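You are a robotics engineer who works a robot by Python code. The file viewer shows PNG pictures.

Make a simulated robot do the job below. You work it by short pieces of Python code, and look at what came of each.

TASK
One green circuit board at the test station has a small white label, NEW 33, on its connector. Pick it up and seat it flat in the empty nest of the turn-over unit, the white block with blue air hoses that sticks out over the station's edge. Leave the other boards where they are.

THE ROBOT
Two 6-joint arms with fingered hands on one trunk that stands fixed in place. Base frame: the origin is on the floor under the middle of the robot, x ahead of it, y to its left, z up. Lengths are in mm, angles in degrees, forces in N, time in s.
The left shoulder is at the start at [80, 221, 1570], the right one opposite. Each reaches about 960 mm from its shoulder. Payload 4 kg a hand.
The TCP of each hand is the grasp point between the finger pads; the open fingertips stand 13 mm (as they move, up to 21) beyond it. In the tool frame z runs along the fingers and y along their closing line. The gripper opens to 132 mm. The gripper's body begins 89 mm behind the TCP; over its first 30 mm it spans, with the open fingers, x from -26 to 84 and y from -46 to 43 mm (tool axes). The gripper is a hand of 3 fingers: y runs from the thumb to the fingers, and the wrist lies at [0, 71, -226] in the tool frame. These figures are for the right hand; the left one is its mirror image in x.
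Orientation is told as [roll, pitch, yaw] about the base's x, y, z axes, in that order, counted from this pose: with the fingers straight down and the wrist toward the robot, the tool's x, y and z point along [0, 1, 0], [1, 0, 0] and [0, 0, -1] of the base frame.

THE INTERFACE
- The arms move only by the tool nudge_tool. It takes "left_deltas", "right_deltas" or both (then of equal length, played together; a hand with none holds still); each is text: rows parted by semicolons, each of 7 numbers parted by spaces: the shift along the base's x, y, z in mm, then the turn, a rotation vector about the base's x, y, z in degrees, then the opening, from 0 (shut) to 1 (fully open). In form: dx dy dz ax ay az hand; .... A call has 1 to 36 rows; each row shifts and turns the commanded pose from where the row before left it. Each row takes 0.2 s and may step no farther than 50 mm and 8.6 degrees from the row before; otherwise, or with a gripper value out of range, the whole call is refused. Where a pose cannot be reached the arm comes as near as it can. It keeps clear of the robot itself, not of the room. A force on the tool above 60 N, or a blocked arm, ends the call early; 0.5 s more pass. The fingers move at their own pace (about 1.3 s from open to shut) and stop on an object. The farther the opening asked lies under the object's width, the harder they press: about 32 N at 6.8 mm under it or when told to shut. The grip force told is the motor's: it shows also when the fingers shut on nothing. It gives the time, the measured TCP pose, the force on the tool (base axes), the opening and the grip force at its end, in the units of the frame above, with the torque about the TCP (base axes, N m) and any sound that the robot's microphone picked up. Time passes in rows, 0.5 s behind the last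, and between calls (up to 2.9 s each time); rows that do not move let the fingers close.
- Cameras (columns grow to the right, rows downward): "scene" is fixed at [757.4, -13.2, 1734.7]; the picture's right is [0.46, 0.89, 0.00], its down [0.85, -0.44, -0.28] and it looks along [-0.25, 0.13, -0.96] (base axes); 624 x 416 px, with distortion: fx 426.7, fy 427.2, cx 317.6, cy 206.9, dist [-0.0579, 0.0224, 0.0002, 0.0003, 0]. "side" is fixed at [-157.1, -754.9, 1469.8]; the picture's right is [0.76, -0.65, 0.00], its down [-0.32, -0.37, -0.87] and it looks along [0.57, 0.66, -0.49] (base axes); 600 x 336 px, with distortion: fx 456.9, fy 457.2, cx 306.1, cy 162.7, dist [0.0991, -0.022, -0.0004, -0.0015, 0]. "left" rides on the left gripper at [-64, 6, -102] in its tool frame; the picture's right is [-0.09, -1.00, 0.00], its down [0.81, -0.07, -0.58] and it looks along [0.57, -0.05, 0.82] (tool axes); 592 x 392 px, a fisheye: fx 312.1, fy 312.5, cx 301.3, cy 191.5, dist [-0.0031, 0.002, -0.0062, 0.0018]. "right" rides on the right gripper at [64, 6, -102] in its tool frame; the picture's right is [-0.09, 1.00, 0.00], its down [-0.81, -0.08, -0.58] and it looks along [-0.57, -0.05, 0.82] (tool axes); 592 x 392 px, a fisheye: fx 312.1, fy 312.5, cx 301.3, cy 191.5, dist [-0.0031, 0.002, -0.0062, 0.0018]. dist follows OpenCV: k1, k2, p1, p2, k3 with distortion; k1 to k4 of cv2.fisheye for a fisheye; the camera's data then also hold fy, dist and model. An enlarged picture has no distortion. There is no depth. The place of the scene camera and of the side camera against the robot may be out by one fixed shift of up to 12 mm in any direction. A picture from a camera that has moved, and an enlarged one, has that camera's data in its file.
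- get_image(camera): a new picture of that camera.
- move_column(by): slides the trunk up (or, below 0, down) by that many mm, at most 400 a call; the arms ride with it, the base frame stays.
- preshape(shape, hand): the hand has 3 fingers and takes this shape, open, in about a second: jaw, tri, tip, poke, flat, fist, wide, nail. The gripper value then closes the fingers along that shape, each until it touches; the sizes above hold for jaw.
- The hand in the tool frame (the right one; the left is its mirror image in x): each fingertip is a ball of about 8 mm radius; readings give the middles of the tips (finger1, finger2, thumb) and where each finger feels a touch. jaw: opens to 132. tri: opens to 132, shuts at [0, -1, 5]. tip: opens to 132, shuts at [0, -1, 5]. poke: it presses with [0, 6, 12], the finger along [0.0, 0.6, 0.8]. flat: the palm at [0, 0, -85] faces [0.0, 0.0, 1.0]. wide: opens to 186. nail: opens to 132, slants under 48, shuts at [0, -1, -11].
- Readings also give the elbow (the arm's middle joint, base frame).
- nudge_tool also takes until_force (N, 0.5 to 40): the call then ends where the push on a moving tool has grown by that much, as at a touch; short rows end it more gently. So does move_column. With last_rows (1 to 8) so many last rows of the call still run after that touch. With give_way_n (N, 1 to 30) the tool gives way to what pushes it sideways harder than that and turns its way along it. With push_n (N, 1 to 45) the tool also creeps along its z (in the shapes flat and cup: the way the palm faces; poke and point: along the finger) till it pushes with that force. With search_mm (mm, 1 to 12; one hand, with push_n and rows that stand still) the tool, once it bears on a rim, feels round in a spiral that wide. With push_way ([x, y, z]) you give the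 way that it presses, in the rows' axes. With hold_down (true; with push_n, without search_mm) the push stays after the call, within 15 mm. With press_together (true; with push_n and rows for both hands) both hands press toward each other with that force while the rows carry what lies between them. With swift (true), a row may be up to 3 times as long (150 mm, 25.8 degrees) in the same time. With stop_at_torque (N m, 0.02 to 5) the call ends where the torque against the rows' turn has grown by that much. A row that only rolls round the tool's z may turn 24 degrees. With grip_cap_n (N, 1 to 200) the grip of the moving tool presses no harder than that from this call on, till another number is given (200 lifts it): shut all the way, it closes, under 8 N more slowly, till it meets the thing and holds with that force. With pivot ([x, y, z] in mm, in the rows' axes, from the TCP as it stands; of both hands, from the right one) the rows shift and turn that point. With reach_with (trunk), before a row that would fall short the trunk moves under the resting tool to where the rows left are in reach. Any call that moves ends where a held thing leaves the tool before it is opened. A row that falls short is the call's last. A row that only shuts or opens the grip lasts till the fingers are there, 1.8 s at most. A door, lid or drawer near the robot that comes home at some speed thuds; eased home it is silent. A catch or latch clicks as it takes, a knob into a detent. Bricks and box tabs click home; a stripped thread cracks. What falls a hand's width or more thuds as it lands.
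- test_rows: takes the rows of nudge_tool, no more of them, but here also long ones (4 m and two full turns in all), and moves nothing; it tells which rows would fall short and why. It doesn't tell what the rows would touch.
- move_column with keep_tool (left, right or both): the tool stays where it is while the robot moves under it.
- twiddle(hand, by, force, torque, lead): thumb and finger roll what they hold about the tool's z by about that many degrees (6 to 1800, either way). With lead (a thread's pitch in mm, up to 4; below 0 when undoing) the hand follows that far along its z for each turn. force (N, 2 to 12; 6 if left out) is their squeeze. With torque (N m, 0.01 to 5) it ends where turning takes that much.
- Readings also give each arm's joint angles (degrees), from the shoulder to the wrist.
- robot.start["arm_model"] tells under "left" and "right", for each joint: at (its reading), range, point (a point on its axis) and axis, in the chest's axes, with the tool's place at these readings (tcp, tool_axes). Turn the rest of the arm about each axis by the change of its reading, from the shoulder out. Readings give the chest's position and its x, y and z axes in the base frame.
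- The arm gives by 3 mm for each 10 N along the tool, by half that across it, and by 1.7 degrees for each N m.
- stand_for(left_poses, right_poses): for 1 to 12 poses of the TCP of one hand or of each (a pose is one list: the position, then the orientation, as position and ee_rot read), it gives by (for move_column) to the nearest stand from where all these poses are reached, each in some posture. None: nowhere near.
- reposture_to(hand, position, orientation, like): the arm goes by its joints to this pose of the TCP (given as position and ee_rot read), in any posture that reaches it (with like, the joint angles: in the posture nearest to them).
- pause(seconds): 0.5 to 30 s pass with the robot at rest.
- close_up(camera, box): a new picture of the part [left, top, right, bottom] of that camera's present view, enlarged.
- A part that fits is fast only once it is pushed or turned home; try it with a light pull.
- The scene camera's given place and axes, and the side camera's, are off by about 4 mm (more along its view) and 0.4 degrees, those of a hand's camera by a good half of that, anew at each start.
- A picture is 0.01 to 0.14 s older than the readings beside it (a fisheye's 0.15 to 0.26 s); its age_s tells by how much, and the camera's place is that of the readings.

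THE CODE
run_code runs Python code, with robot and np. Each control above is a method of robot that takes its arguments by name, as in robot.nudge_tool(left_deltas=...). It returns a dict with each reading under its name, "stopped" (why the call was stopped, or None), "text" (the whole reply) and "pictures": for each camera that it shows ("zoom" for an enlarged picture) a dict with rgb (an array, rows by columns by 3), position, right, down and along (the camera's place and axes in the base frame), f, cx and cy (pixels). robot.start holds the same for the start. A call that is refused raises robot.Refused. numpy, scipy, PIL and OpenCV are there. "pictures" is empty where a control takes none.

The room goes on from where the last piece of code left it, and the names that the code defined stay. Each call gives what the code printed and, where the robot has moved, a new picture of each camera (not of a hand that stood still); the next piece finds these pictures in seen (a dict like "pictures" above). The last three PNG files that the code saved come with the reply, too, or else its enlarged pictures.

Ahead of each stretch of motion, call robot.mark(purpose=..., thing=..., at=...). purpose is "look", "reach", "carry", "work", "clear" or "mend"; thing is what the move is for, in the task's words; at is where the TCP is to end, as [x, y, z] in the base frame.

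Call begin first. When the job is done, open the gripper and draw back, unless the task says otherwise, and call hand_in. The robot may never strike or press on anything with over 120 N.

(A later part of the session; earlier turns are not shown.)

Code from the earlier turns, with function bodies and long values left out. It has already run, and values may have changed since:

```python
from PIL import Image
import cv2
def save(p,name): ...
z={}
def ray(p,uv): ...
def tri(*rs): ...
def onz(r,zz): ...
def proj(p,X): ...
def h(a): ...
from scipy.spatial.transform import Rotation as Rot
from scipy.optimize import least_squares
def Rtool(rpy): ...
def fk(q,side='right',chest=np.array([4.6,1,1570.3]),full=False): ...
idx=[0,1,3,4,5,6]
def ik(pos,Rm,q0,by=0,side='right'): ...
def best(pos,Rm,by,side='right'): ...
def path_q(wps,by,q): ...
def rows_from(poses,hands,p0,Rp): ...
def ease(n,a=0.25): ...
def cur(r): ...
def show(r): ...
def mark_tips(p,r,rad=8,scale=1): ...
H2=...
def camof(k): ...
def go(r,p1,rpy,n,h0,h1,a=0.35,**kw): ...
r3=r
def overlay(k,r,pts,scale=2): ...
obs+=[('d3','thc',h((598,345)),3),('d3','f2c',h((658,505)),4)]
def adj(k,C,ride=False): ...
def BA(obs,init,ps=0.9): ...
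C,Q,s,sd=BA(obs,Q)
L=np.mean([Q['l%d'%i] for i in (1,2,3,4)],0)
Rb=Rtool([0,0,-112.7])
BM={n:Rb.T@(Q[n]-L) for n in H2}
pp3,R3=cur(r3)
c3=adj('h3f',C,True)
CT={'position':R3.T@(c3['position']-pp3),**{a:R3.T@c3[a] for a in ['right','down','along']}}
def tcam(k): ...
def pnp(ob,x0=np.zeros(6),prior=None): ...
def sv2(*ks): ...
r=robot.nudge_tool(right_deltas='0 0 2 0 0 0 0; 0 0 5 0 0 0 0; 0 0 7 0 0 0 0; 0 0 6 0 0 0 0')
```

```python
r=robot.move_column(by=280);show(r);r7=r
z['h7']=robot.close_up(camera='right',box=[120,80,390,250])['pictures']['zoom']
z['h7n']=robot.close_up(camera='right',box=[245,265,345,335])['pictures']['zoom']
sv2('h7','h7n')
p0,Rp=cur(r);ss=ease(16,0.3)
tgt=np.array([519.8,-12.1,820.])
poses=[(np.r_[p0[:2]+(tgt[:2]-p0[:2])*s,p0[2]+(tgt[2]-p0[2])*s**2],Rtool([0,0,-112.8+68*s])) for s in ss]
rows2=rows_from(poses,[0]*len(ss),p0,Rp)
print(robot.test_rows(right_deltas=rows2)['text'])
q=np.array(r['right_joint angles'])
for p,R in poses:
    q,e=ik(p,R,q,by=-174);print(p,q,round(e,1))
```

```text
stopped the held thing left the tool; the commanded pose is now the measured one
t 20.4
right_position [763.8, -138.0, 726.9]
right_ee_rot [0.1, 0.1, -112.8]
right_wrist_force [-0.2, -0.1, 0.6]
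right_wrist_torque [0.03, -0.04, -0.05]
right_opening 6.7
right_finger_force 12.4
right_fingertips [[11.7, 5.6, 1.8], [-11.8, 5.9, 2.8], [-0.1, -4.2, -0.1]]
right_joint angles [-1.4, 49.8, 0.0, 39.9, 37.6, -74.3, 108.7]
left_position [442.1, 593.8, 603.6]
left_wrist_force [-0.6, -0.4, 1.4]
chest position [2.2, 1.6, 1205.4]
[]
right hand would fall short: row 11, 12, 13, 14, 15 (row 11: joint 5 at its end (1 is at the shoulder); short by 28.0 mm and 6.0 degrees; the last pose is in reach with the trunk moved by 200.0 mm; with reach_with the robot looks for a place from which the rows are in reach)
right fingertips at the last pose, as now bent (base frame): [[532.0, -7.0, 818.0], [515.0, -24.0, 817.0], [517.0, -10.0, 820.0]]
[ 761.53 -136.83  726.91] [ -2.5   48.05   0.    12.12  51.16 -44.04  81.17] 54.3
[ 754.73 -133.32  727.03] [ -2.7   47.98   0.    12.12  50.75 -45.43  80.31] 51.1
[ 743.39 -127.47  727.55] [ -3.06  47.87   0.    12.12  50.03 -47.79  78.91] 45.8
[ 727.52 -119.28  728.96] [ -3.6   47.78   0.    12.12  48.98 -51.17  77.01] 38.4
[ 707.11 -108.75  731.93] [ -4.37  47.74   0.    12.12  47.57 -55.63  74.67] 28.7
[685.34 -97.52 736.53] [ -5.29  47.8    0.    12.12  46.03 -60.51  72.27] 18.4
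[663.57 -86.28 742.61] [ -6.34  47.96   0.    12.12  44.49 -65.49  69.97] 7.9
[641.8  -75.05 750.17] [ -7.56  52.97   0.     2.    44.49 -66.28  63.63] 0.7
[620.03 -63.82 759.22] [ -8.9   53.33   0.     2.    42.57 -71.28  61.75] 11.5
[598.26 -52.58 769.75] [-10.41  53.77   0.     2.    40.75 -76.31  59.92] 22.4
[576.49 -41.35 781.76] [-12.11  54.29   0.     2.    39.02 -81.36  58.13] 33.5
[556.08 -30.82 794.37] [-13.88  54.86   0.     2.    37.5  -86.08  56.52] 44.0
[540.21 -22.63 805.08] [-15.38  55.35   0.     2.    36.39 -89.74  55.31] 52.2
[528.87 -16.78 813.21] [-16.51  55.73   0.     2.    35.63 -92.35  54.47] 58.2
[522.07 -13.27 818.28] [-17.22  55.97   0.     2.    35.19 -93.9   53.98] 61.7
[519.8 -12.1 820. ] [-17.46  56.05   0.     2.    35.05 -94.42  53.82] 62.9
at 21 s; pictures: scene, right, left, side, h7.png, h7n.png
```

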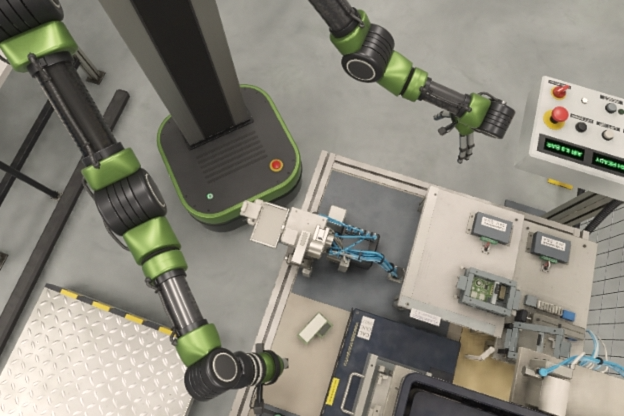

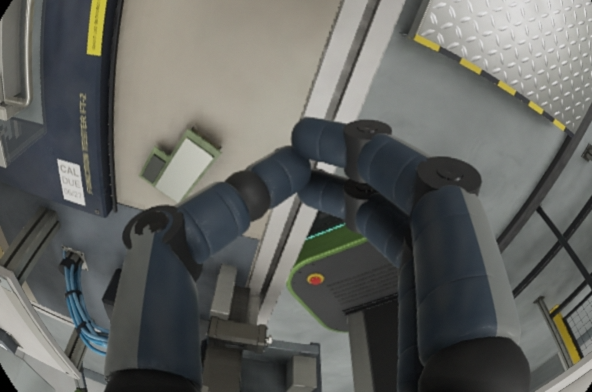

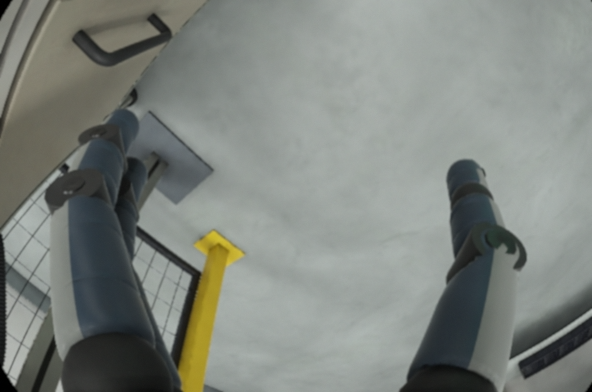

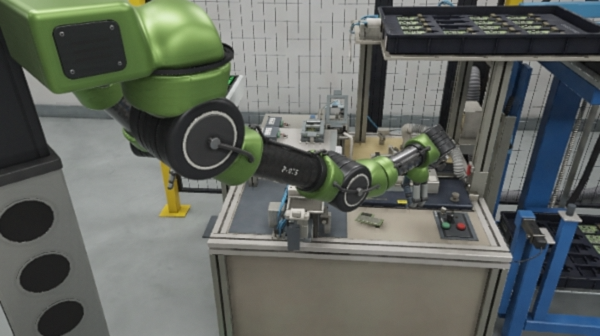

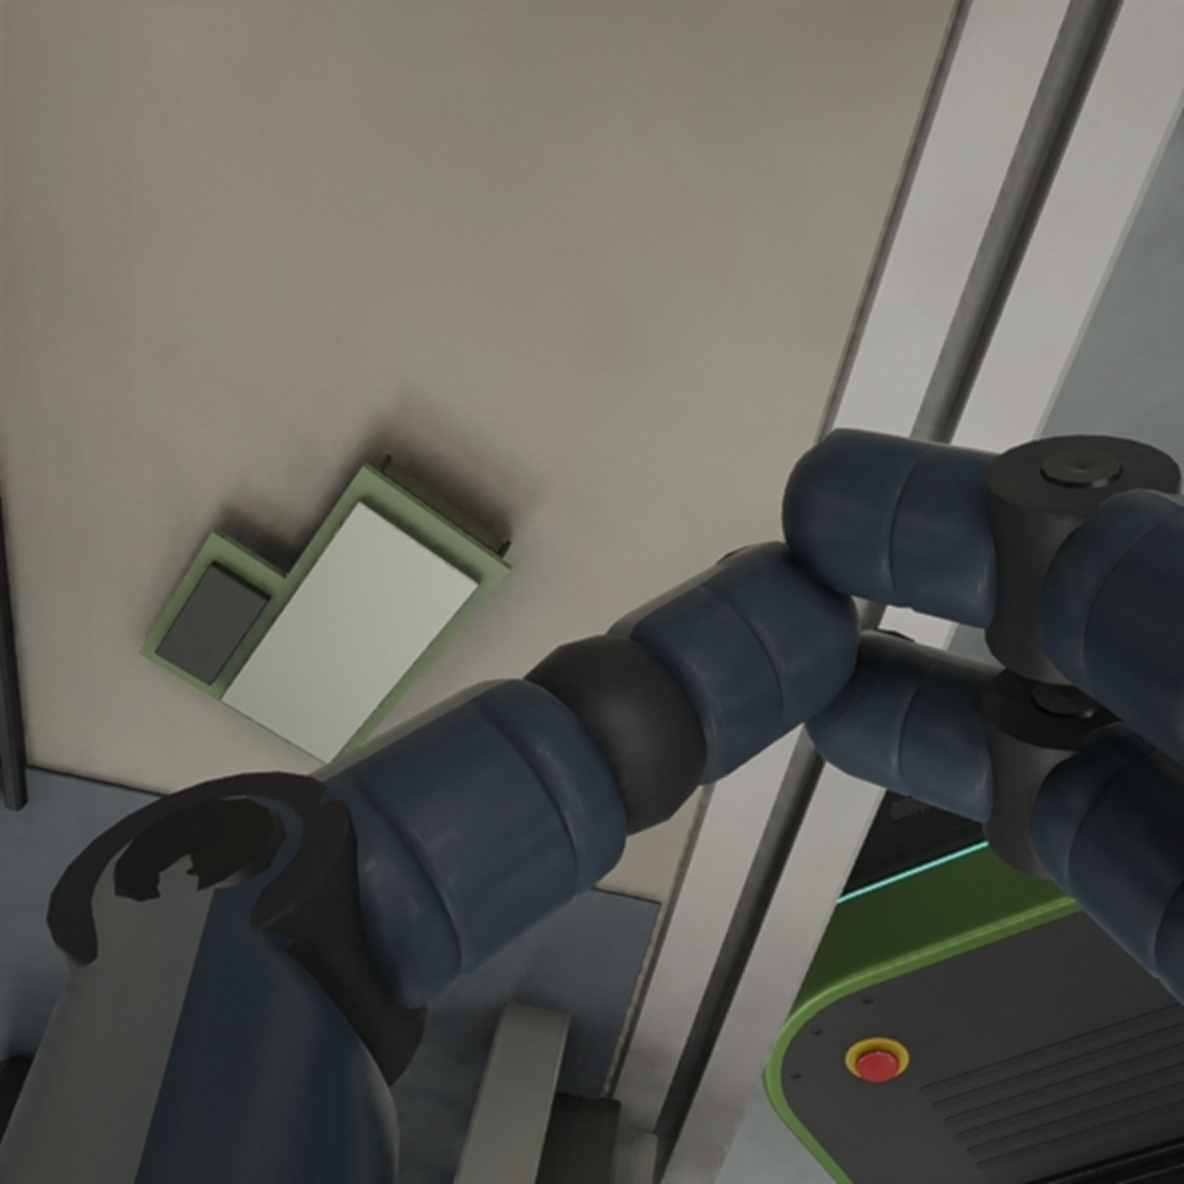

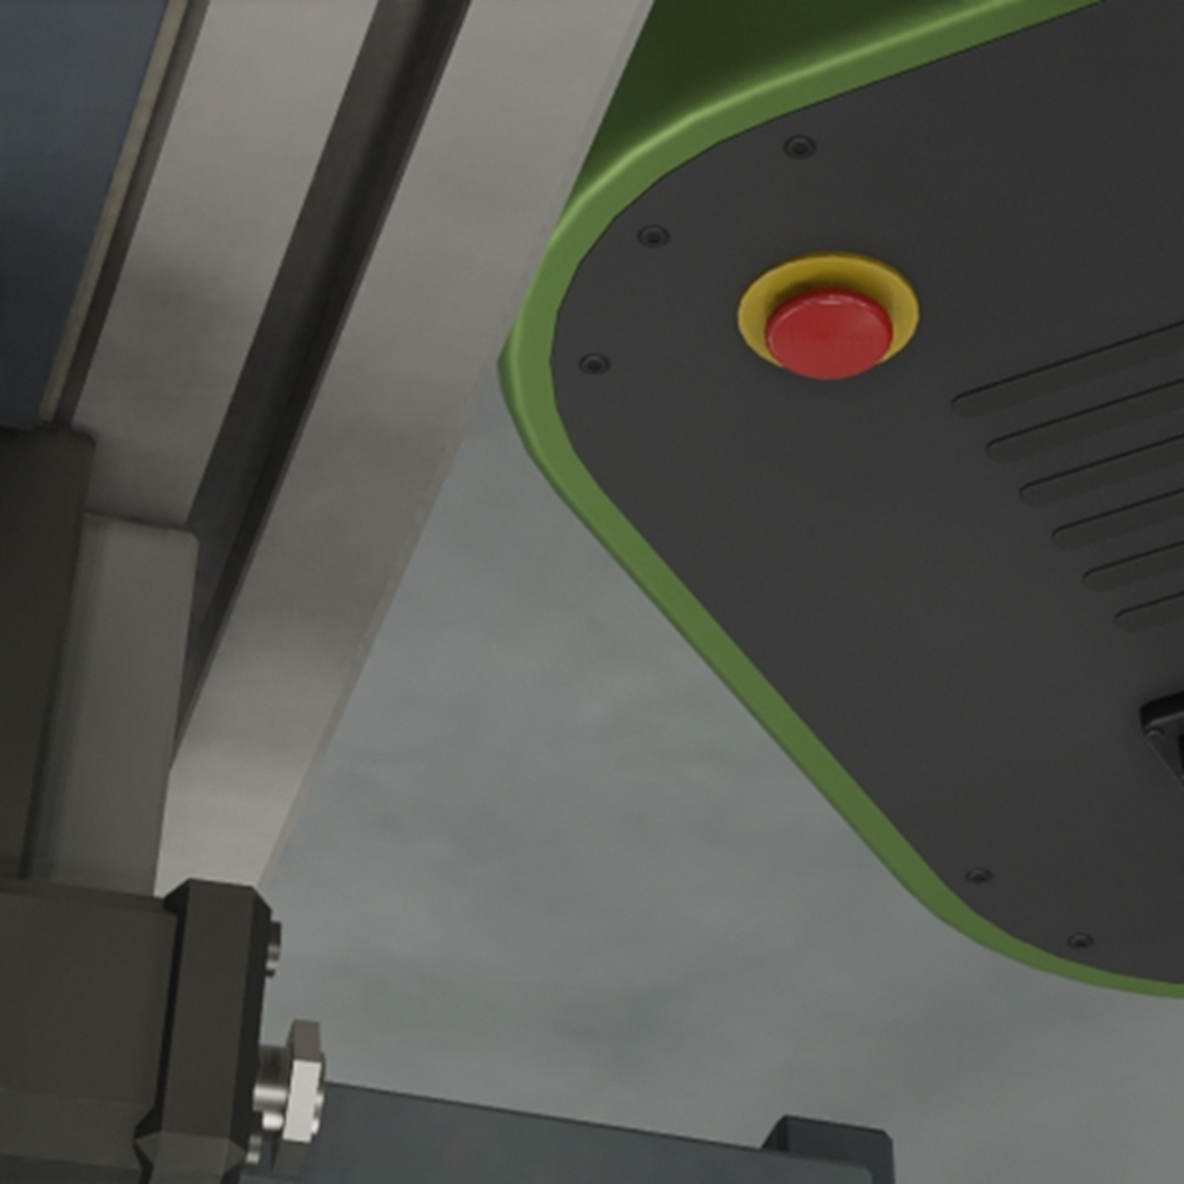

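```python
print(r7['text'])
z['s8']=robot.close_up(camera='scene',box=[285,303,345,353])['pictures']['zoom']
z['d8']=robot.close_up(camera='side',box=[348,204,396,234])['pictures']['zoom']
z['h8']=robot.close_up(camera='right',box=[130,115,230,215])['pictures']['zoom']
sv2('s8','d8','h8')
```

```text
t: 20.4
left_position: [442.1, 593.8, 603.6]
left_ee_rot: [-0.1, 0.1, 0.1]
left_wrist_force: [-0.6, -0.4, 1.4]
left_wrist_torque: [0.08, -0.03, 0.01]
left_opening: 131.9
left_finger_force: 0.1
left_shape: jaw
left_fingertips: [[-12.0, 74.2, 5.2], [12.2, 74.4, 4.5], [-0.9, -74.8, 4.3]]
left_joint angles: [40.8, 32.7, 0.0, 50.1, -27.0, -112.8, -44.7]
left_elbow: [256.6, 375.5, 912.3]
right_position: [763.8, -138.0, 726.9]
right_ee_rot: [0.1, 0.1, -112.8]
right_wrist_force: [-0.2, -0.1, 0.6]
right_wrist_torque: [0.03, -0.04, -0.05]
right_opening: 6.7
right_finger_force: 12.4
right_shape: jaw
right_fingertips: [[11.7, 5.6, 1.8], [-11.8, 5.9, 2.8], [-0.1, -4.2, -0.1]]
right_joint angles: [-1.4, 49.8, 0.0, 39.9, 37.6, -74.3, 108.7]
right_elbow: [390.4, -211.9, 995.0]
trunk travel left (down, up): [-450.0, 390.0]
chest position: [2.2, 1.6, 1205.4]
chest axes: [[1.0, 0.0, -0.0034], [0.0, 1.0, -0.0012], [0.0034, 0.0012, 1.0]]
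stopped: the held thing left the tool; the commanded pose is now the measured one
at 21 s; pictures: s8.png, d8.png, h8.png
```

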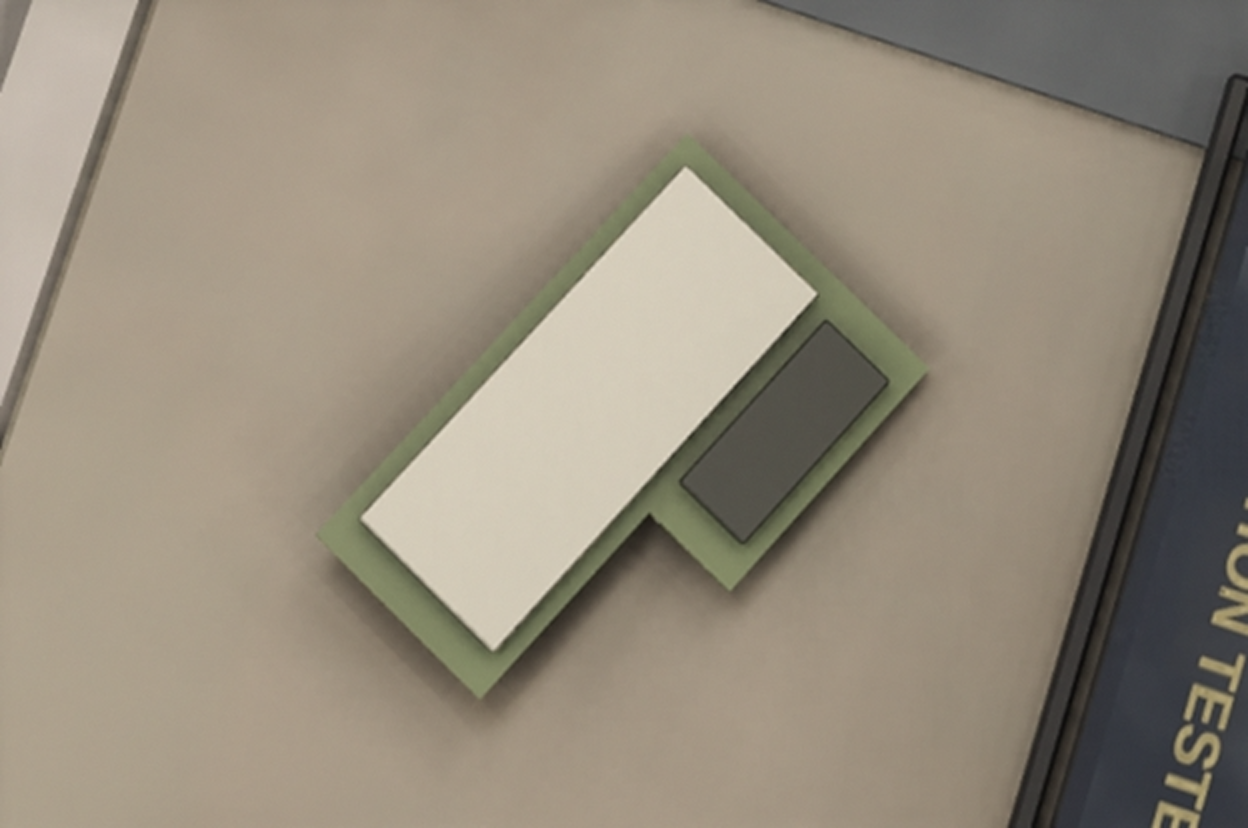

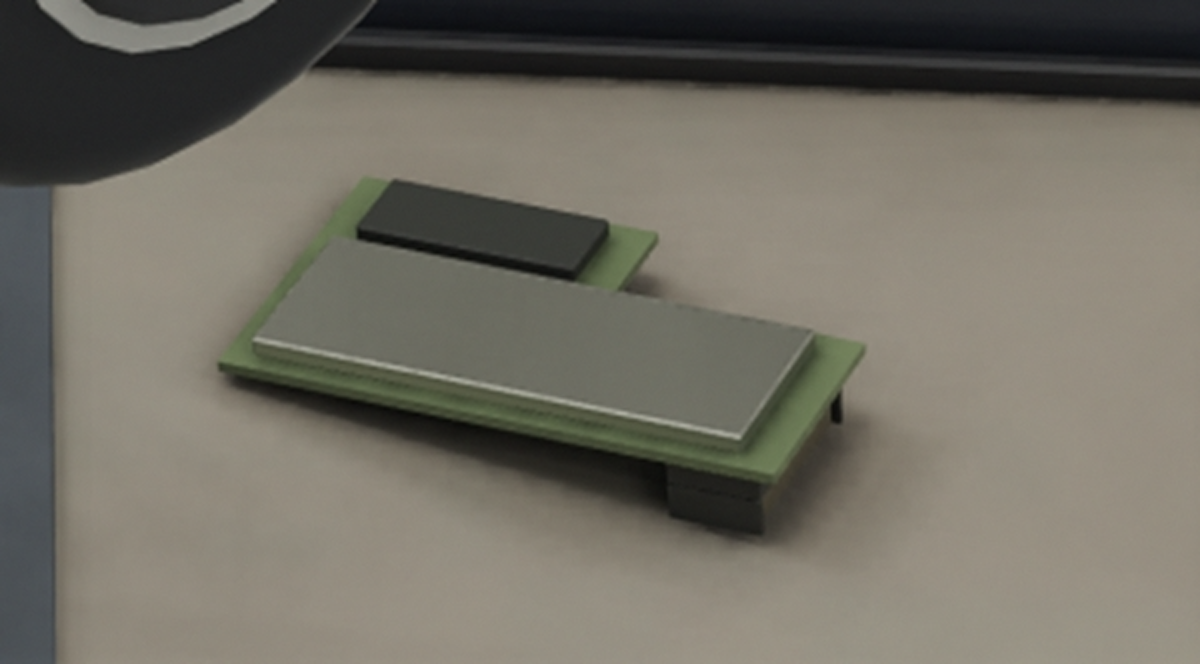

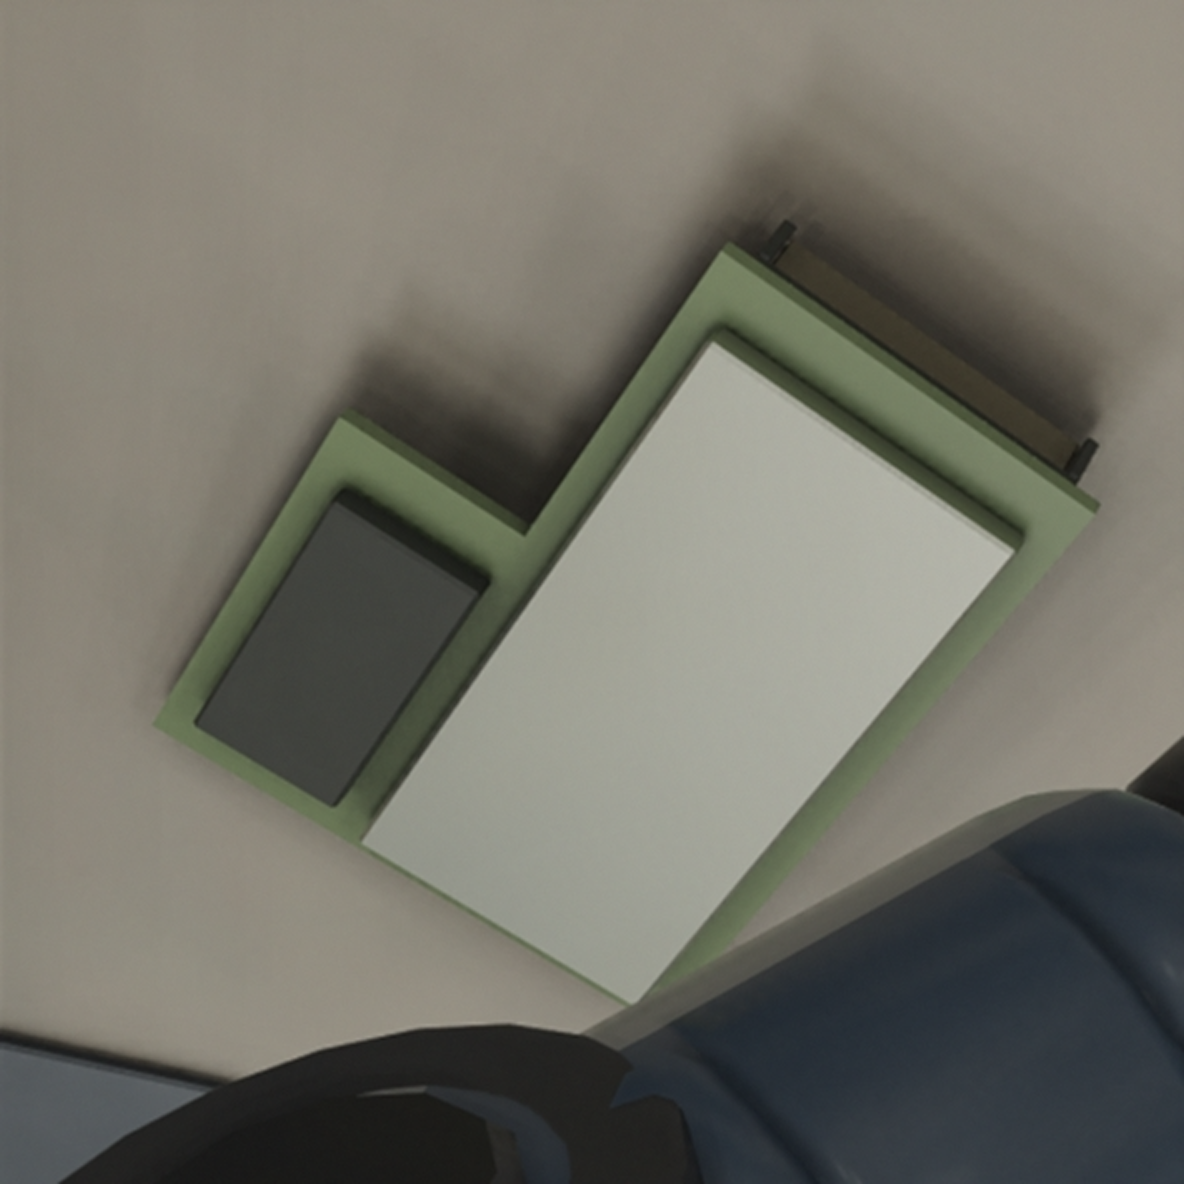

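```python
def hcam(k,r):
    # hand camera in the base frame, from the tool pose and its calibrated mount
    pp,R=cur(r);return {**z[k],'position':pp+R@CT['position'],**{a:R@CT[a] for a in ['right','down','along']}}
cs,cd,ch=adj('s8',C),adj('d8',C),hcam('h8',r7)
U={'A':((480,698),(865,343),(724,252)),'B':((318,535),(772,477),(1097,514)),'C':((688,137),(219,364),None),'D':((928,372),(366,177),(153,723)),'E':((731,591),(658,232),(339,419)),'F':((650,514),None,(526,536)),
's1':((494,651),(812,330),(712,341)),'s2':((361,519),(741,437),(1015,551)),'s3':((686,167),(253,339),(634,1005)),'s4':((817,294),(335,237),(362,843))}
W={}
for k,v in U.items():
    W[k],e=tri(*[ray(c,h(u)) for c,u in zip((cs,cd,ch),v) if u]);print(k,W[k],np.array(e))
def kabsch(Aa,Bb):
    Aa=np.array(Aa);Bb=np.array(Bb);a=Aa.mean(0);b=Bb.mean(0)
    Rm=Rot.align_vectors(Bb-b,Aa-a)[0].as_matrix();return b-Rm@a,Rm
BU={n:BM[n]+[0,0,1.6] for n in 'ABCDEF'}
tb,Rbd=kabsch([BU[n] for n in 'ABCDEF'],[W[n] for n in 'ABCDEF']);print(tb,Rbd)
for n in ['s1','s2','s3','s4']: BU[n]=Rbd.T@(W[n]-tb);print(n,BU[n])
print('long axis yaw',np.degrees(np.arctan2(Rbd[1,1],Rbd[0,1])),'pitch',np.degrees(np.arcsin(Rbd[2,1])))
for n in ['l1','l2','l3','l4']: print(n,tb+Rbd@BM[n])
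# top view of the table at z=600
def ortho(c,zz,x0,x1,y0,y1,sc):
    xs=np.arange(x1,x0,-1/sc);ys=np.arange(y1,y0,-1/sc);Yg,Xg=np.meshgrid(ys,xs)
    V=np.stack([Xg,Yg,np.full_like(Xg,zz)],-1)-c['position'];w=V@c['along']
    im=cv2.remap(c['rgb'],(c['cx']+c['f']*(V@c['right'])/w).astype('f4'),(c['cy']+c['f']*(V@c['down'])/w).astype('f4'),cv2.INTER_CUBIC)
    for x in range(int(np.ceil(x0/50))*50,int(x1),50):
        cv2.line(im,(0,int((x1-x)*sc)),(12,int((x1-x)*sc)),(255,0,0));cv2.putText(im,str(x),(14,int((x1-x)*sc)+4),0,.4,(255,0,0))
    for y in range(int(np.ceil(y0/50))*50,int(y1),50):
        cv2.line(im,(int((y1-y)*sc),0),(int((y1-y)*sc),12),(255,0,0));cv2.putText(im,str(y),(int((y1-y)*sc)-10,24),0,.4,(255,0,0))
    return im
Image.fromarray(ortho(adj('sw',C),600,350,1050,-350,350,1.5)).save('top.png')
```

```text
A [773.87 -43.46 611.48] [2.62 1.54 2.9 ]
B [741.26 -54.77 610.5 ] [2.76 1.66 2.9 ]
C [710.98  22.5  602.91] [0.03 0.03]
D [761.62  40.07 599.83] [1.83 2.09 2.54]
E [776.99  -2.35 606.37] [2.13 1.75 2.6 ]
F [760.97  -7.94 602.36] [2.01 2.01]
s1 [768.71 -38.31 613.07] [2.67 1.88 3.07]
s2 [742.33 -47.83 612.79] [2.89 1.68 3.  ]
s3 [717.18  20.72 602.94] [2.31 2.05 2.66]
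s4 [743.66  29.9  603.2 ] [2.21 1.98 2.63]
[754.15 -41.43 596.61] [[-0.94  0.35 -0.01]
 [-0.35 -0.93  0.11]
 [ 0.03  0.11  0.99]]
s1 [-14.18   3.94  16.62]
s2 [13.84  3.64 15.42]
s3 [ 13.44 -70.01  13.65]
s4 [-14.55 -69.36  14.8 ]
long axis yaw -69.59101743035934 pitch 6.307132972244572
l1 [769.34 -41.56 596.72]
l2 [742.91 -51.13 597.66]
l3 [739.03 -41.4  596.51]
l4 [765.3  -31.65 595.55]
at 21 s; pictures: top.png
```

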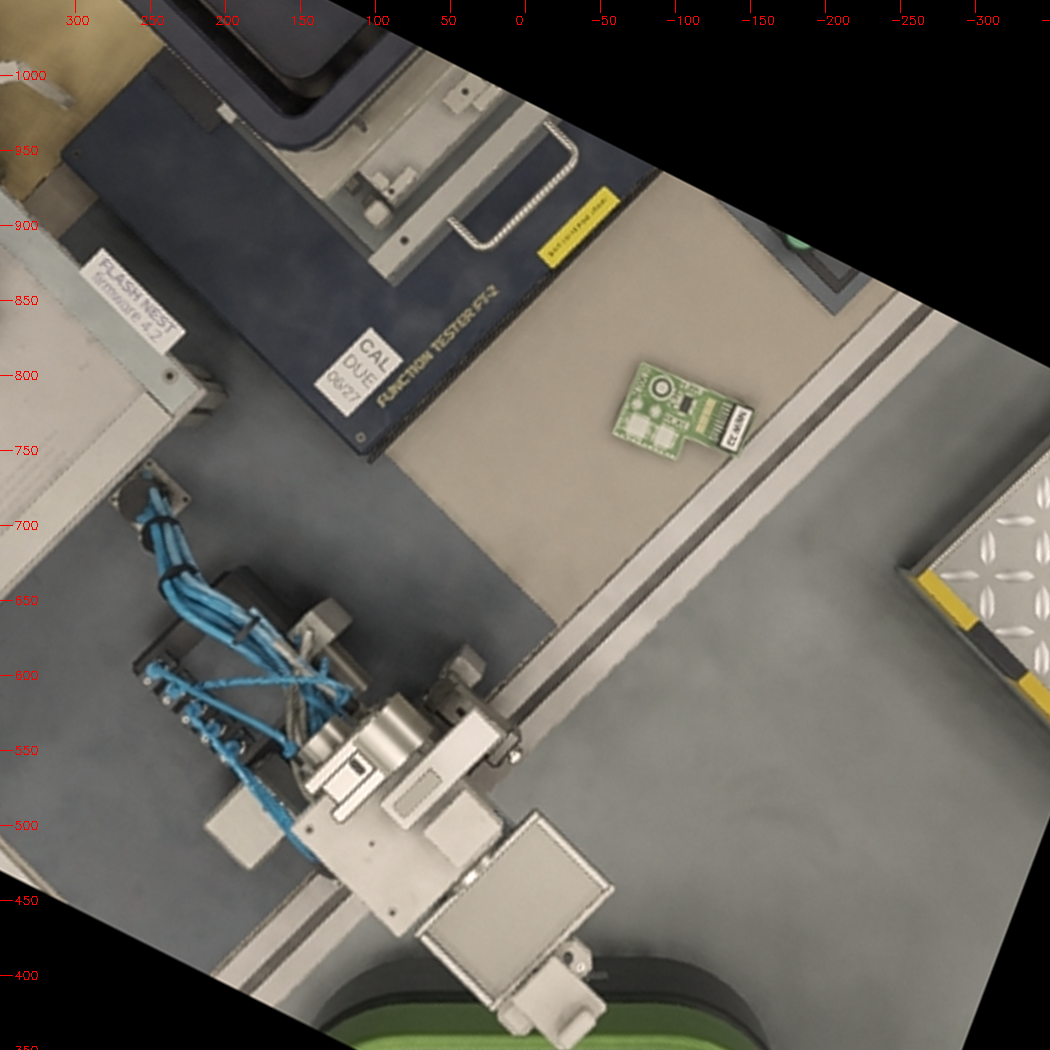

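```python
robot.mark(purpose='mend',thing='green circuit board NEW 33',at=[754,-42,610])
r=robot.preshape(shape='tip',hand='right');show(r);r9=r
z['h9']=robot.close_up(camera='right',box=[130,115,230,215])['pictures']['zoom']
z['d9']=robot.close_up(camera='side',box=[350,125,480,235])['pictures']['zoom']
sv2('h9','d9')
```

```text
stopped None
t 21.4
right_position [764.0, -138.4, 726.6]
right_ee_rot [0.2, 0.1, -112.8]
right_wrist_force [0.6, 0.0, -0.2]
right_wrist_torque [-0.03, -0.01, 0.01]
right_opening 131.2
right_finger_force 0.1
right_fingertips [[13.0, 72.3, 5.2], [-11.6, 69.7, 7.8], [-0.3, -69.7, 6.2]]
right_joint angles [-1.4, 49.4, 0.0, 42.3, 37.3, -75.8, 109.9]
left_position [442.4, 593.6, 603.5]
left_wrist_force [-0.5, -0.1, -0.5]
chest position [4.2, 0.8, 1195.3]
[]
at 21 s; pictures: scene, right, side, h9.png, d9.png
```

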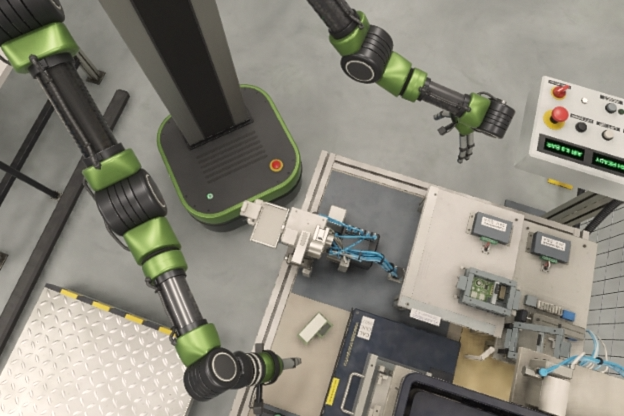

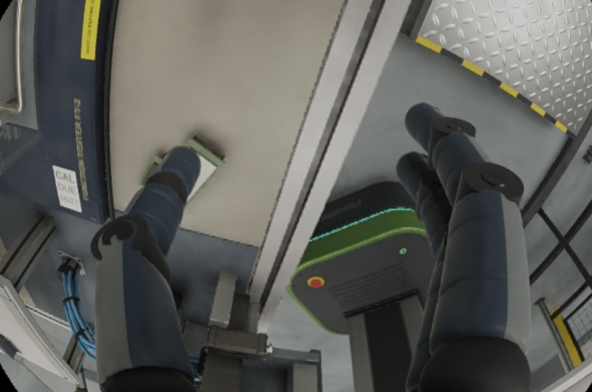

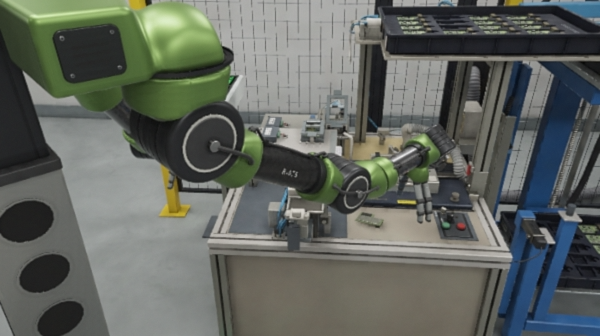

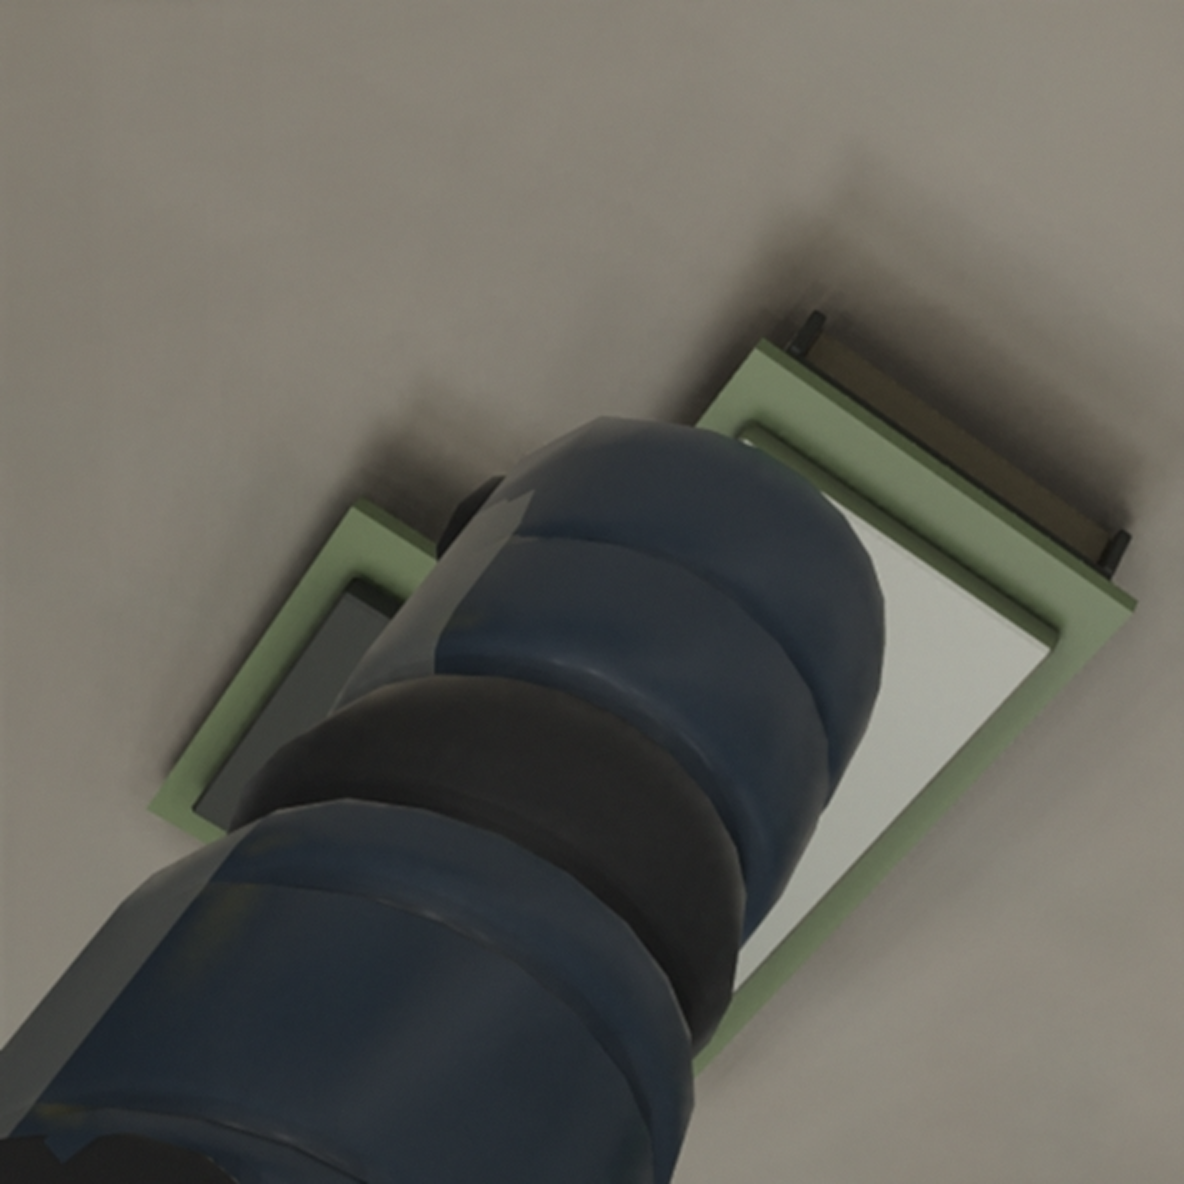

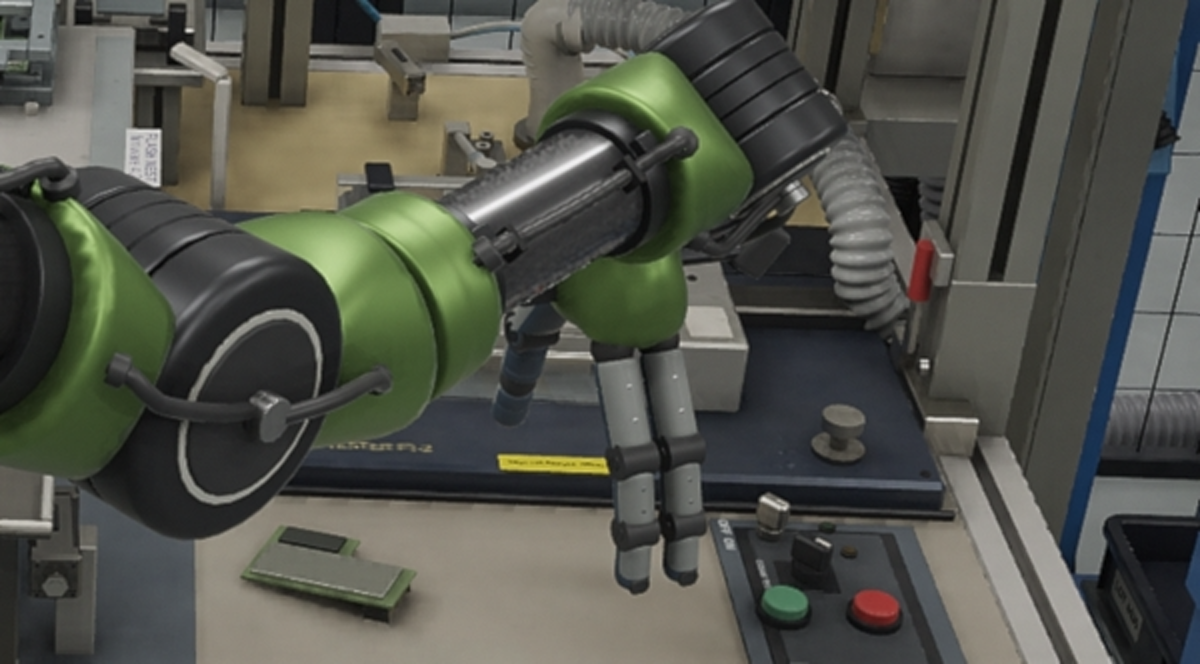

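```python
ch=hcam('h9',r9)
H9={'A':(756,349),'B':(1133,611),'D':(148,806),'E':(352,508),'s2':(1050,649)}
for k,v in U.items():
    rs=[ray(c,h(u)) for c,u in zip((cs,cd,ch),(v[0],v[1],H9.get(k))) if u]
    if len(rs)>1: W[k],e=tri(*rs);print(k,W[k],np.array(e))
tb,Rbd=kabsch([BU[n] for n in 'ABCDE'],[W[n] for n in 'ABCDE']);print(tb,Rbd)
for n in ['s1','s2','s3','s4']: BU[n]=Rbd.T@(W[n]-tb);print(n,BU[n])
print('long axis yaw',np.degrees(np.arctan2(Rbd[1,1],Rbd[0,1])),'pitch',np.degrees(np.arcsin(Rbd[2,1])))
for n in ['l1','l2','l3','l4']: print(n,tb+Rbd@BM[n])
def Rl_(yaw,lean):  # lean>0: wrist leans to the camera side (+x of the tool)
    return Rtool([0,0,yaw])@Rot.from_euler('y',-lean,degrees=True).as_matrix()
print(Rl_(-160,40))
q9=np.array(r9['right_joint angles'])
for by in (-375,-450,-550):
    print(by,'pick',best([754,-42,611],Rl_(-160,40),by))
    for yaw in (-160,-135,-112,-90,-68,-45):
        print('  end',yaw,[best([700,-20,665],Rl_(yaw,l),by)[:1] for l in (-70,-90)],best([700,-20,611],Rl_(yaw,-30),by)[:1])
```

```text
A [770.89 -44.15 615.01] [0.42 0.21 0.44]
B [738.12 -55.73 614.63] [0.62 0.22 0.58]
C [710.98  22.5  602.91] [0.03 0.03]
D [759.35  39.62 603.95] [0.43 0.39 0.51]
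E [774.39  -2.85 610.02] [0.45 0.3  0.5 ]
s1 [766.02 -38.86 616.5 ] [0.13 0.13]
s2 [739.19 -48.8  616.96] [0.5  0.25 0.49]
s3 [715.06  20.02 606.7 ] [0.04 0.04]
s4 [741.61  29.38 606.8 ] [0.16 0.16]
[752.05 -42.15 600.7 ] [[-0.94  0.33 -0.06]
 [-0.33 -0.93  0.12]
 [-0.02  0.14  0.99]]
s1 [-14.54   3.69  15.17]
s2 [14.05  4.21 16.08]
s3 [ 13.96 -69.43  15.91]
s4 [-14.18 -69.42  15.51]
long axis yaw -70.6085382020526 pitch 7.876711527847054
l1 [767.21 -42.44 601.7 ]
l2 [740.66 -51.71 601.18]
l3 [736.97 -41.95 599.73]
l4 [763.36 -32.49 600.21]
[[ 0.26 -0.94 -0.22]
 [-0.72 -0.34  0.6 ]
 [-0.64  0.   -0.77]]
-375 pick []
  end -160 [[], []] [array([ -28.8 ,   38.98,    0.  ,   36.36,  -43.7 ,  -43.58, -158.47])]
  end -135 [[array([-35.67,  26.11,   0.  ,  47.15,  93.54,  37.37,  20.73])], []] [array([-25.23,  27.16,   0.  ,  56.67, -13.74, -36.89, 156.51])]
  end -112 [[array([-28.46,  12.82,   0.  ,  67.04, -57.4 ,  -9.95, 162.5 ])], [array([-29.83,  18.15,   0.  ,  45.18,  25.15,  28.84,  67.68])]] [array([-19.99,  22.81,   0.  ,  63.52,  19.72, -41.07, 111.33])]
  end -90 [[array([-17.72,   8.81,   0.  ,  72.36,  72.19, -24.39,  25.94])], [array([-18.3 ,  12.27,   0.  ,  53.78, 135.37, -31.75, -49.99])]] [array([-14.41,  23.47,   0.  ,  62.5 ,  40.1 , -54.94,  78.88])]
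  end -68 [[array([ -7.08,  13.18,   0.  ,  66.55,  78.42, -55.39,  11.24])], [array([ -6.62,  17.55,   0.  ,  46.09, 106.92, -59.33, -30.87])]] [array([ -9.75,  28.88,   0.  ,  53.86,  48.42, -71.46,  55.16])]
  end -45 [[array([ -0.09,  26.93,   0.  ,  45.79,  76.31, -82.48,  -2.61])], []] [array([ -6.87,  41.59,   0.  ,  31.5 ,  48.21, -84.29,  30.72])]
-450 pick []
  end -160 [[array([-38.05,  47.77,   0.  ,  21.56,  97.13,  62.9 ,  28.75])], []] [array([ -28.8 ,   34.56,    0.  ,   57.01,  -34.97,  -56.2 , -171.9 ])]
  end -135 [[array([-35.66,  21.86,   0.  ,  66.79, 112.19,  40.86,  -3.17])], [array([-37.16,  25.84,   0.  ,  47.2 ,  72.35,  44.78,  24.23])]] [array([-25.23,  25.74,   0.  ,  71.5 , -10.72, -50.01, 152.38])]
  end -112 [[array([-28.46,  10.68,   0.  ,  82.6 , -24.52, -20.53, 128.63])], [array([-29.83,  11.42,   0.  ,  68.55,  50.76,  15.34,  40.3 ])]] [array([-19.99,  22.02,   0.  ,  77.25,  16.04, -53.41, 116.73])]
  end -90 [[array([-17.72,   7.01,   0.  ,  87.29,  50.  , -30.88,  50.86])], [array([-18.29,   6.75,   0.  ,  74.61, 110.32, -23.22, -21.94])]] [array([-14.41,  22.6 ,   0.  ,  76.37,  35.49, -65.24,  88.06])]
  end -68 [[array([ -7.08,  11.  ,   0.  ,  82.17,  70.04, -59.07,  26.64])], [array([ -6.62,  10.97,   0.  ,  69.15,  96.61, -55.93, -11.74])]] [array([ -9.75,  27.16,   0.  ,  69.24,  45.93, -80.77,  65.47])]
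  end -45 [[array([ -0.09,  22.47,   0.  ,  65.84,  74.83, -86.38,  12.57])], [array([  0.99,  24.84,   0.  ,  48.8 ,  91.08, -86.13, -16.24])]] [array([ -6.87,  36.07,   0.  ,  54.39,  48.23, -95.9 ,  43.65])]
-550 pick [array([ -1.61,  50.71,   0.  ,  40.53,  48.22, -63.9 , 165.43]), array([  -1.61,   50.7 ,    0.  ,   40.55, -131.79,   63.92,  -14.55])]
  end -160 [[array([-38.04,  39.15,   0.  ,  54.96, 108.25,  68.44,   2.18])], [array([-39.26,  44.7 ,   0.  ,  31.66,  85.02,  69.84,  14.36])]] [array([-28.79,  35.68,   0.  ,  71.81, 149.46,  69.64,  -1.56])]
  end -135 [[array([-35.64,  22.09,   0.  ,  83.14, -53.2 , -49.11, 156.35])], [array([-37.15,  21.1 ,   0.  ,  71.75,  93.39,  42.24,  -4.49])]] [array([-25.22,  28.28,   0.  ,  84.32,  -9.03, -65.15, 149.26])]
  end -112 [[array([-28.45,  12.11,   0.  ,  97.47, -14.33, -35.98, 117.17])], [array([-29.81,   9.28,   0.  ,  88.22, -57.38, -14.06, 146.62])]] [array([-19.98,  25.03,   0.  ,  89.59,  13.82, -68.24, 121.24])]
  end -90 [[array([-17.72,   8.7 ,   0.  , 101.97,  35.16, -43.07,  69.27])], [array([-18.29,   5.02,   0.  ,  93.54,  69.14, -23.31,  22.54])]] [array([-14.41,  25.53,   0.  ,  88.78,  32.62, -77.98,  97.1 ])]
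  end -68 [[array([ -7.09,  12.41,   0.  ,  97.07,  62.19, -65.72,  43.47])], [array([ -6.63,   8.87,   0.  ,  88.74,  84.63, -55.73,   9.43])]] [array([ -9.75,  29.51,   0.  ,  82.29,  45.2 , -91.58,  76.48])]
  end -45 [[array([ -0.1 ,  22.61,   0.  ,  82.33,  74.44, -90.81,  28.62])], [array([  0.98,  20.37,   0.  ,  72.83,  89.72, -85.99,   3.37])]] [array([  -6.87,   36.88,    0.  ,   69.68,   50.66, -106.42,   56.12])]
at 21 s; pictures: none, as the robot has not moved
```

```python
np.set_printoptions(precision=1,suppress=True)
def chain(wps,by,q,show_=True):
    out=[]
    for p,yaw,lean in wps:
        q,e=ik(np.array(p,float),Rl_(yaw,lean),q,by);pts=fk(q,chest=np.array([4.6,1,1570.3+by]),full=True)[2]
        out.append((q,e))
        if show_: print(np.array(p),round(yaw),round(lean),q[idx],round(e,1),'elbow',pts[3],'wrist',pts[5])
    return q
def interp(a,b,n): return [(np.array(a[0])*(1-s)+np.array(b[0])*s,a[1]*(1-s)+b[1]*s,a[2]*(1-s)+b[2]*s) for s in np.linspace(0,1,n+1)[1:]]
q=chain(interp(([764,-138,727],-112.8,0),([752,-42,850],-160.6,45),5),-375,q9)
for by in (-560,):
    print(by)
    q=chain([([752,-42,665],-160.6,45),([752,-42,612],-160.6,45),([752,-42,640],-160.6,45)],by,q)
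    q=chain(interp(([752,-42,640],-160.6,45),([760,-70,705],-110,0),4)+interp(([760,-70,705],-110,0),([755,-75,680],-55,-85),5)+interp(([755,-75,680],-55,-85),([745,-90,612],-55,-30),3),by,q)
```

```text
[ 761.6 -118.8  751.6] -122 9 [ -2.   56.1  32.6  38.5 -73.8 121.6] 0.0 elbow [ 412.5 -209.3 1019.1] wrist [ 753.5 -197.3  974.5]
[759.2 -99.6 776.2] -132 18 [ -1.9  60.   27.6  41.2 -72.4 132.9] 0.0 elbow [ 423.7 -209.8 1042. ] wrist [ 763.8 -198.7  990.9]
[756.8 -80.4 800.8] -141 27 [ -1.4  59.9  29.7  44.3 -72.2 145.4] 0.0 elbow [ 423.5 -212.7 1041.4] wrist [ 765.3 -204.5 1001.9]
[754.4 -61.2 825.4] -151 36 [ -0.8  56.2  38.1  47.3 -72.2 159.4] 0.0 elbow [ 412.9 -216.2 1019.4] wrist [ 756.7 -211.4 1008. ]
[752. -42. 850.] -161 45 [ -0.3  51.6  47.   50.8 -70.4 172. ] 3.3 elbow [ 397.7 -219.1  993.3] wrist [ 741.5 -217.2 1007.9]
-560
[752 -42 665] -161 45 [ -0.3  51.6  47.   50.8 -70.4 172. ] 3.3 elbow [ 397.7 -219.1  808.3] wrist [ 741.5 -217.2  822.9]
[752 -42 612] -161 45 [ -0.4  51.1  39.5  52.8 -64.8 165.8] 0.0 elbow [ 395.9 -218.5  805.4] wrist [ 738.3 -215.9  771.7]
[752 -42 640] -161 45 [ -0.4  50.6  45.   51.  -68.  170.2] 0.0 elbow [ 394.2 -218.5  802.9] wrist [ 738.3 -215.9  799.7]
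[754.  -49.  656.2] -148 34 [ -2.4  57.6  38.8  45.6 -74.2 159. ] 0.0 elbow [ 416.8 -206.9  842.5] wrist [ 760.6 -192.7  844. ]
[756.  -56.  672.5] -135 22 [ -4.5  60.5  39.2  40.4 -79.9 148. ] 0.0 elbow [ 424.1 -193.9  859.8] wrist [ 766.4 -167.   881. ]
[758.  -63.  688.8] -123 11 [ -6.3  59.2  46.6  36.5 -86.  137.1] 0.0 elbow [ 419.7 -183.4  852.3] wrist [ 756.9 -146.2  910.1]
[760. -70. 705.] -110 0 [ -7.4  55.7  57.1  34.8 -91.6 125.1] 0.0 elbow [ 408.8 -178.5  831.9] wrist [ 735.7 -136.4  930.7]
[759. -71. 700.] -99 -17 [ -8.5  45.6  74.5  33.  -91.  110.7] 0.0 elbow [ 371.6 -177.1  776.2] wrist [ 682.7 -130.5  915.8]
[758. -72. 695.] -88 -34 [ -7.6  35.8  86.7  36.8 -86.   92.8] 0.0 elbow [ 328.6 -187.7  729.4] wrist [ 634.3 -147.   882.1]
[757. -73. 690.] -77 -51 [ -4.3  27.5  92.   47.6 -79.1  70.4] 0.0 elbow [ 286.8 -205.1  696. ] wrist [ 602.  -181.3  832. ]
[756. -74. 685.] -66 -68 [  0.3  22.8  88.3  65.1 -75.4  42.6] 0.0 elbow [ 261.3 -221.8  680.2] wrist [ 593.6 -223.7  769.5]
[755. -75. 680.] -55 -85 [  4.4  24.2  74.4  84.5 -80.3  12.8] 0.0 elbow [ 268.6 -235.3  684.7] wrist [ 611.4 -261.9  699.6]
[751.7 -80.  657.3] -55 -67 [  3.8  26.8  78.2  70.6 -86.5  32.7] 0.0 elbow [ 283.2 -234.2  693.6] wrist [ 622.5 -256.8  746.7]
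[748.3 -85.  634.7] -55 -48 [  1.9  32.5  75.3  59.4 -95.1  47.6] 0.0 elbow [ 313.9 -228.5  715.3] wrist [ 650.7 -239.6  784.7]
[745. -90. 612.] -55 -30 [  -0.8   40.6   64.8   50.  -102.8   57.7] 0.0 elbow [ 353.6 -217.2  751.6] wrist [ 693.1 -212.6  807.4]
at 21 s; pictures: none, as the robot has not moved
```

```python
def wrows(r,wps,hands):
    p0,Rp=cur(r);return rows_from([(p,Rl_(y,l)) for p,y,l in wps],hands,p0,Rp)
def blend(a,b,ss): return [(np.array(a[0])*(1-s)+np.array(b[0])*s,a[1]*(1-s)+b[1]*s,a[2]*(1-s)+b[2]*s) for s in ss]
ss=ease(11,0.27)
wps=blend((cur(r9)[0],-112.8,0),([752,-42,830],-160.6,42),ss)
rows=wrows(r9,wps,[1-0.6*s for s in ss])
t=robot.test_rows(right_deltas=rows)['text'];print(t)
if 'every row' in t:
    robot.mark(purpose='mend',thing='green circuit board NEW 33',at=[752,-42,612])
    r=robot.nudge_tool(right_deltas=rows);show(r)
    if not r['stopped']:
        r=robot.move_column(by=-165);show(r);r10=r
```

```text
every row is in reach
right fingertips at the last pose, as now bent (base frame): [[685.0, -70.0, 818.0], [681.0, -52.0, 833.0], [816.0, -15.0, 826.0]]
stopped None
t 24.3
right_position [752.1, -42.5, 830.4]
right_ee_rot [-41.9, -0.2, -160.8]
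right_wrist_force [0.0, 0.2, -0.2]
right_wrist_torque [0.01, -0.01, 0.0]
right_opening 51.1
right_finger_force 0.0
right_fingertips [[12.2, 34.3, 4.9], [-11.8, 34.9, 5.4], [0.1, -33.1, 4.4]]
right_joint angles [-1.1, 49.0, 0.0, 50.9, 47.0, -69.7, 173.0]
left_position [442.3, 593.6, 603.5]
left_wrist_force [-0.1, 0.3, 0.4]
chest position [4.3, 0.9, 1195.3]
[]
stopped None
t 26.8
right_position [751.6, -43.0, 666.1]
right_ee_rot [-41.9, -0.1, -160.8]
right_wrist_force [0.4, 0.4, 0.4]
right_wrist_torque [-0.02, 0.01, 0.0]
right_opening 52.3
right_finger_force 0.0
right_fingertips [[12.0, 35.2, 5.9], [-12.2, 33.8, 5.4], [0.2, -35.1, 4.3]]
right_joint angles [-1.1, 49.0, 0.0, 50.6, 47.1, -69.5, 172.7]
left_position [442.8, 592.1, 439.4]
left_wrist_force [-0.1, 0.3, -0.3]
chest position [3.6, 1.7, 1034.5]
[]
at 27 s; pictures: scene, right, left, side
```

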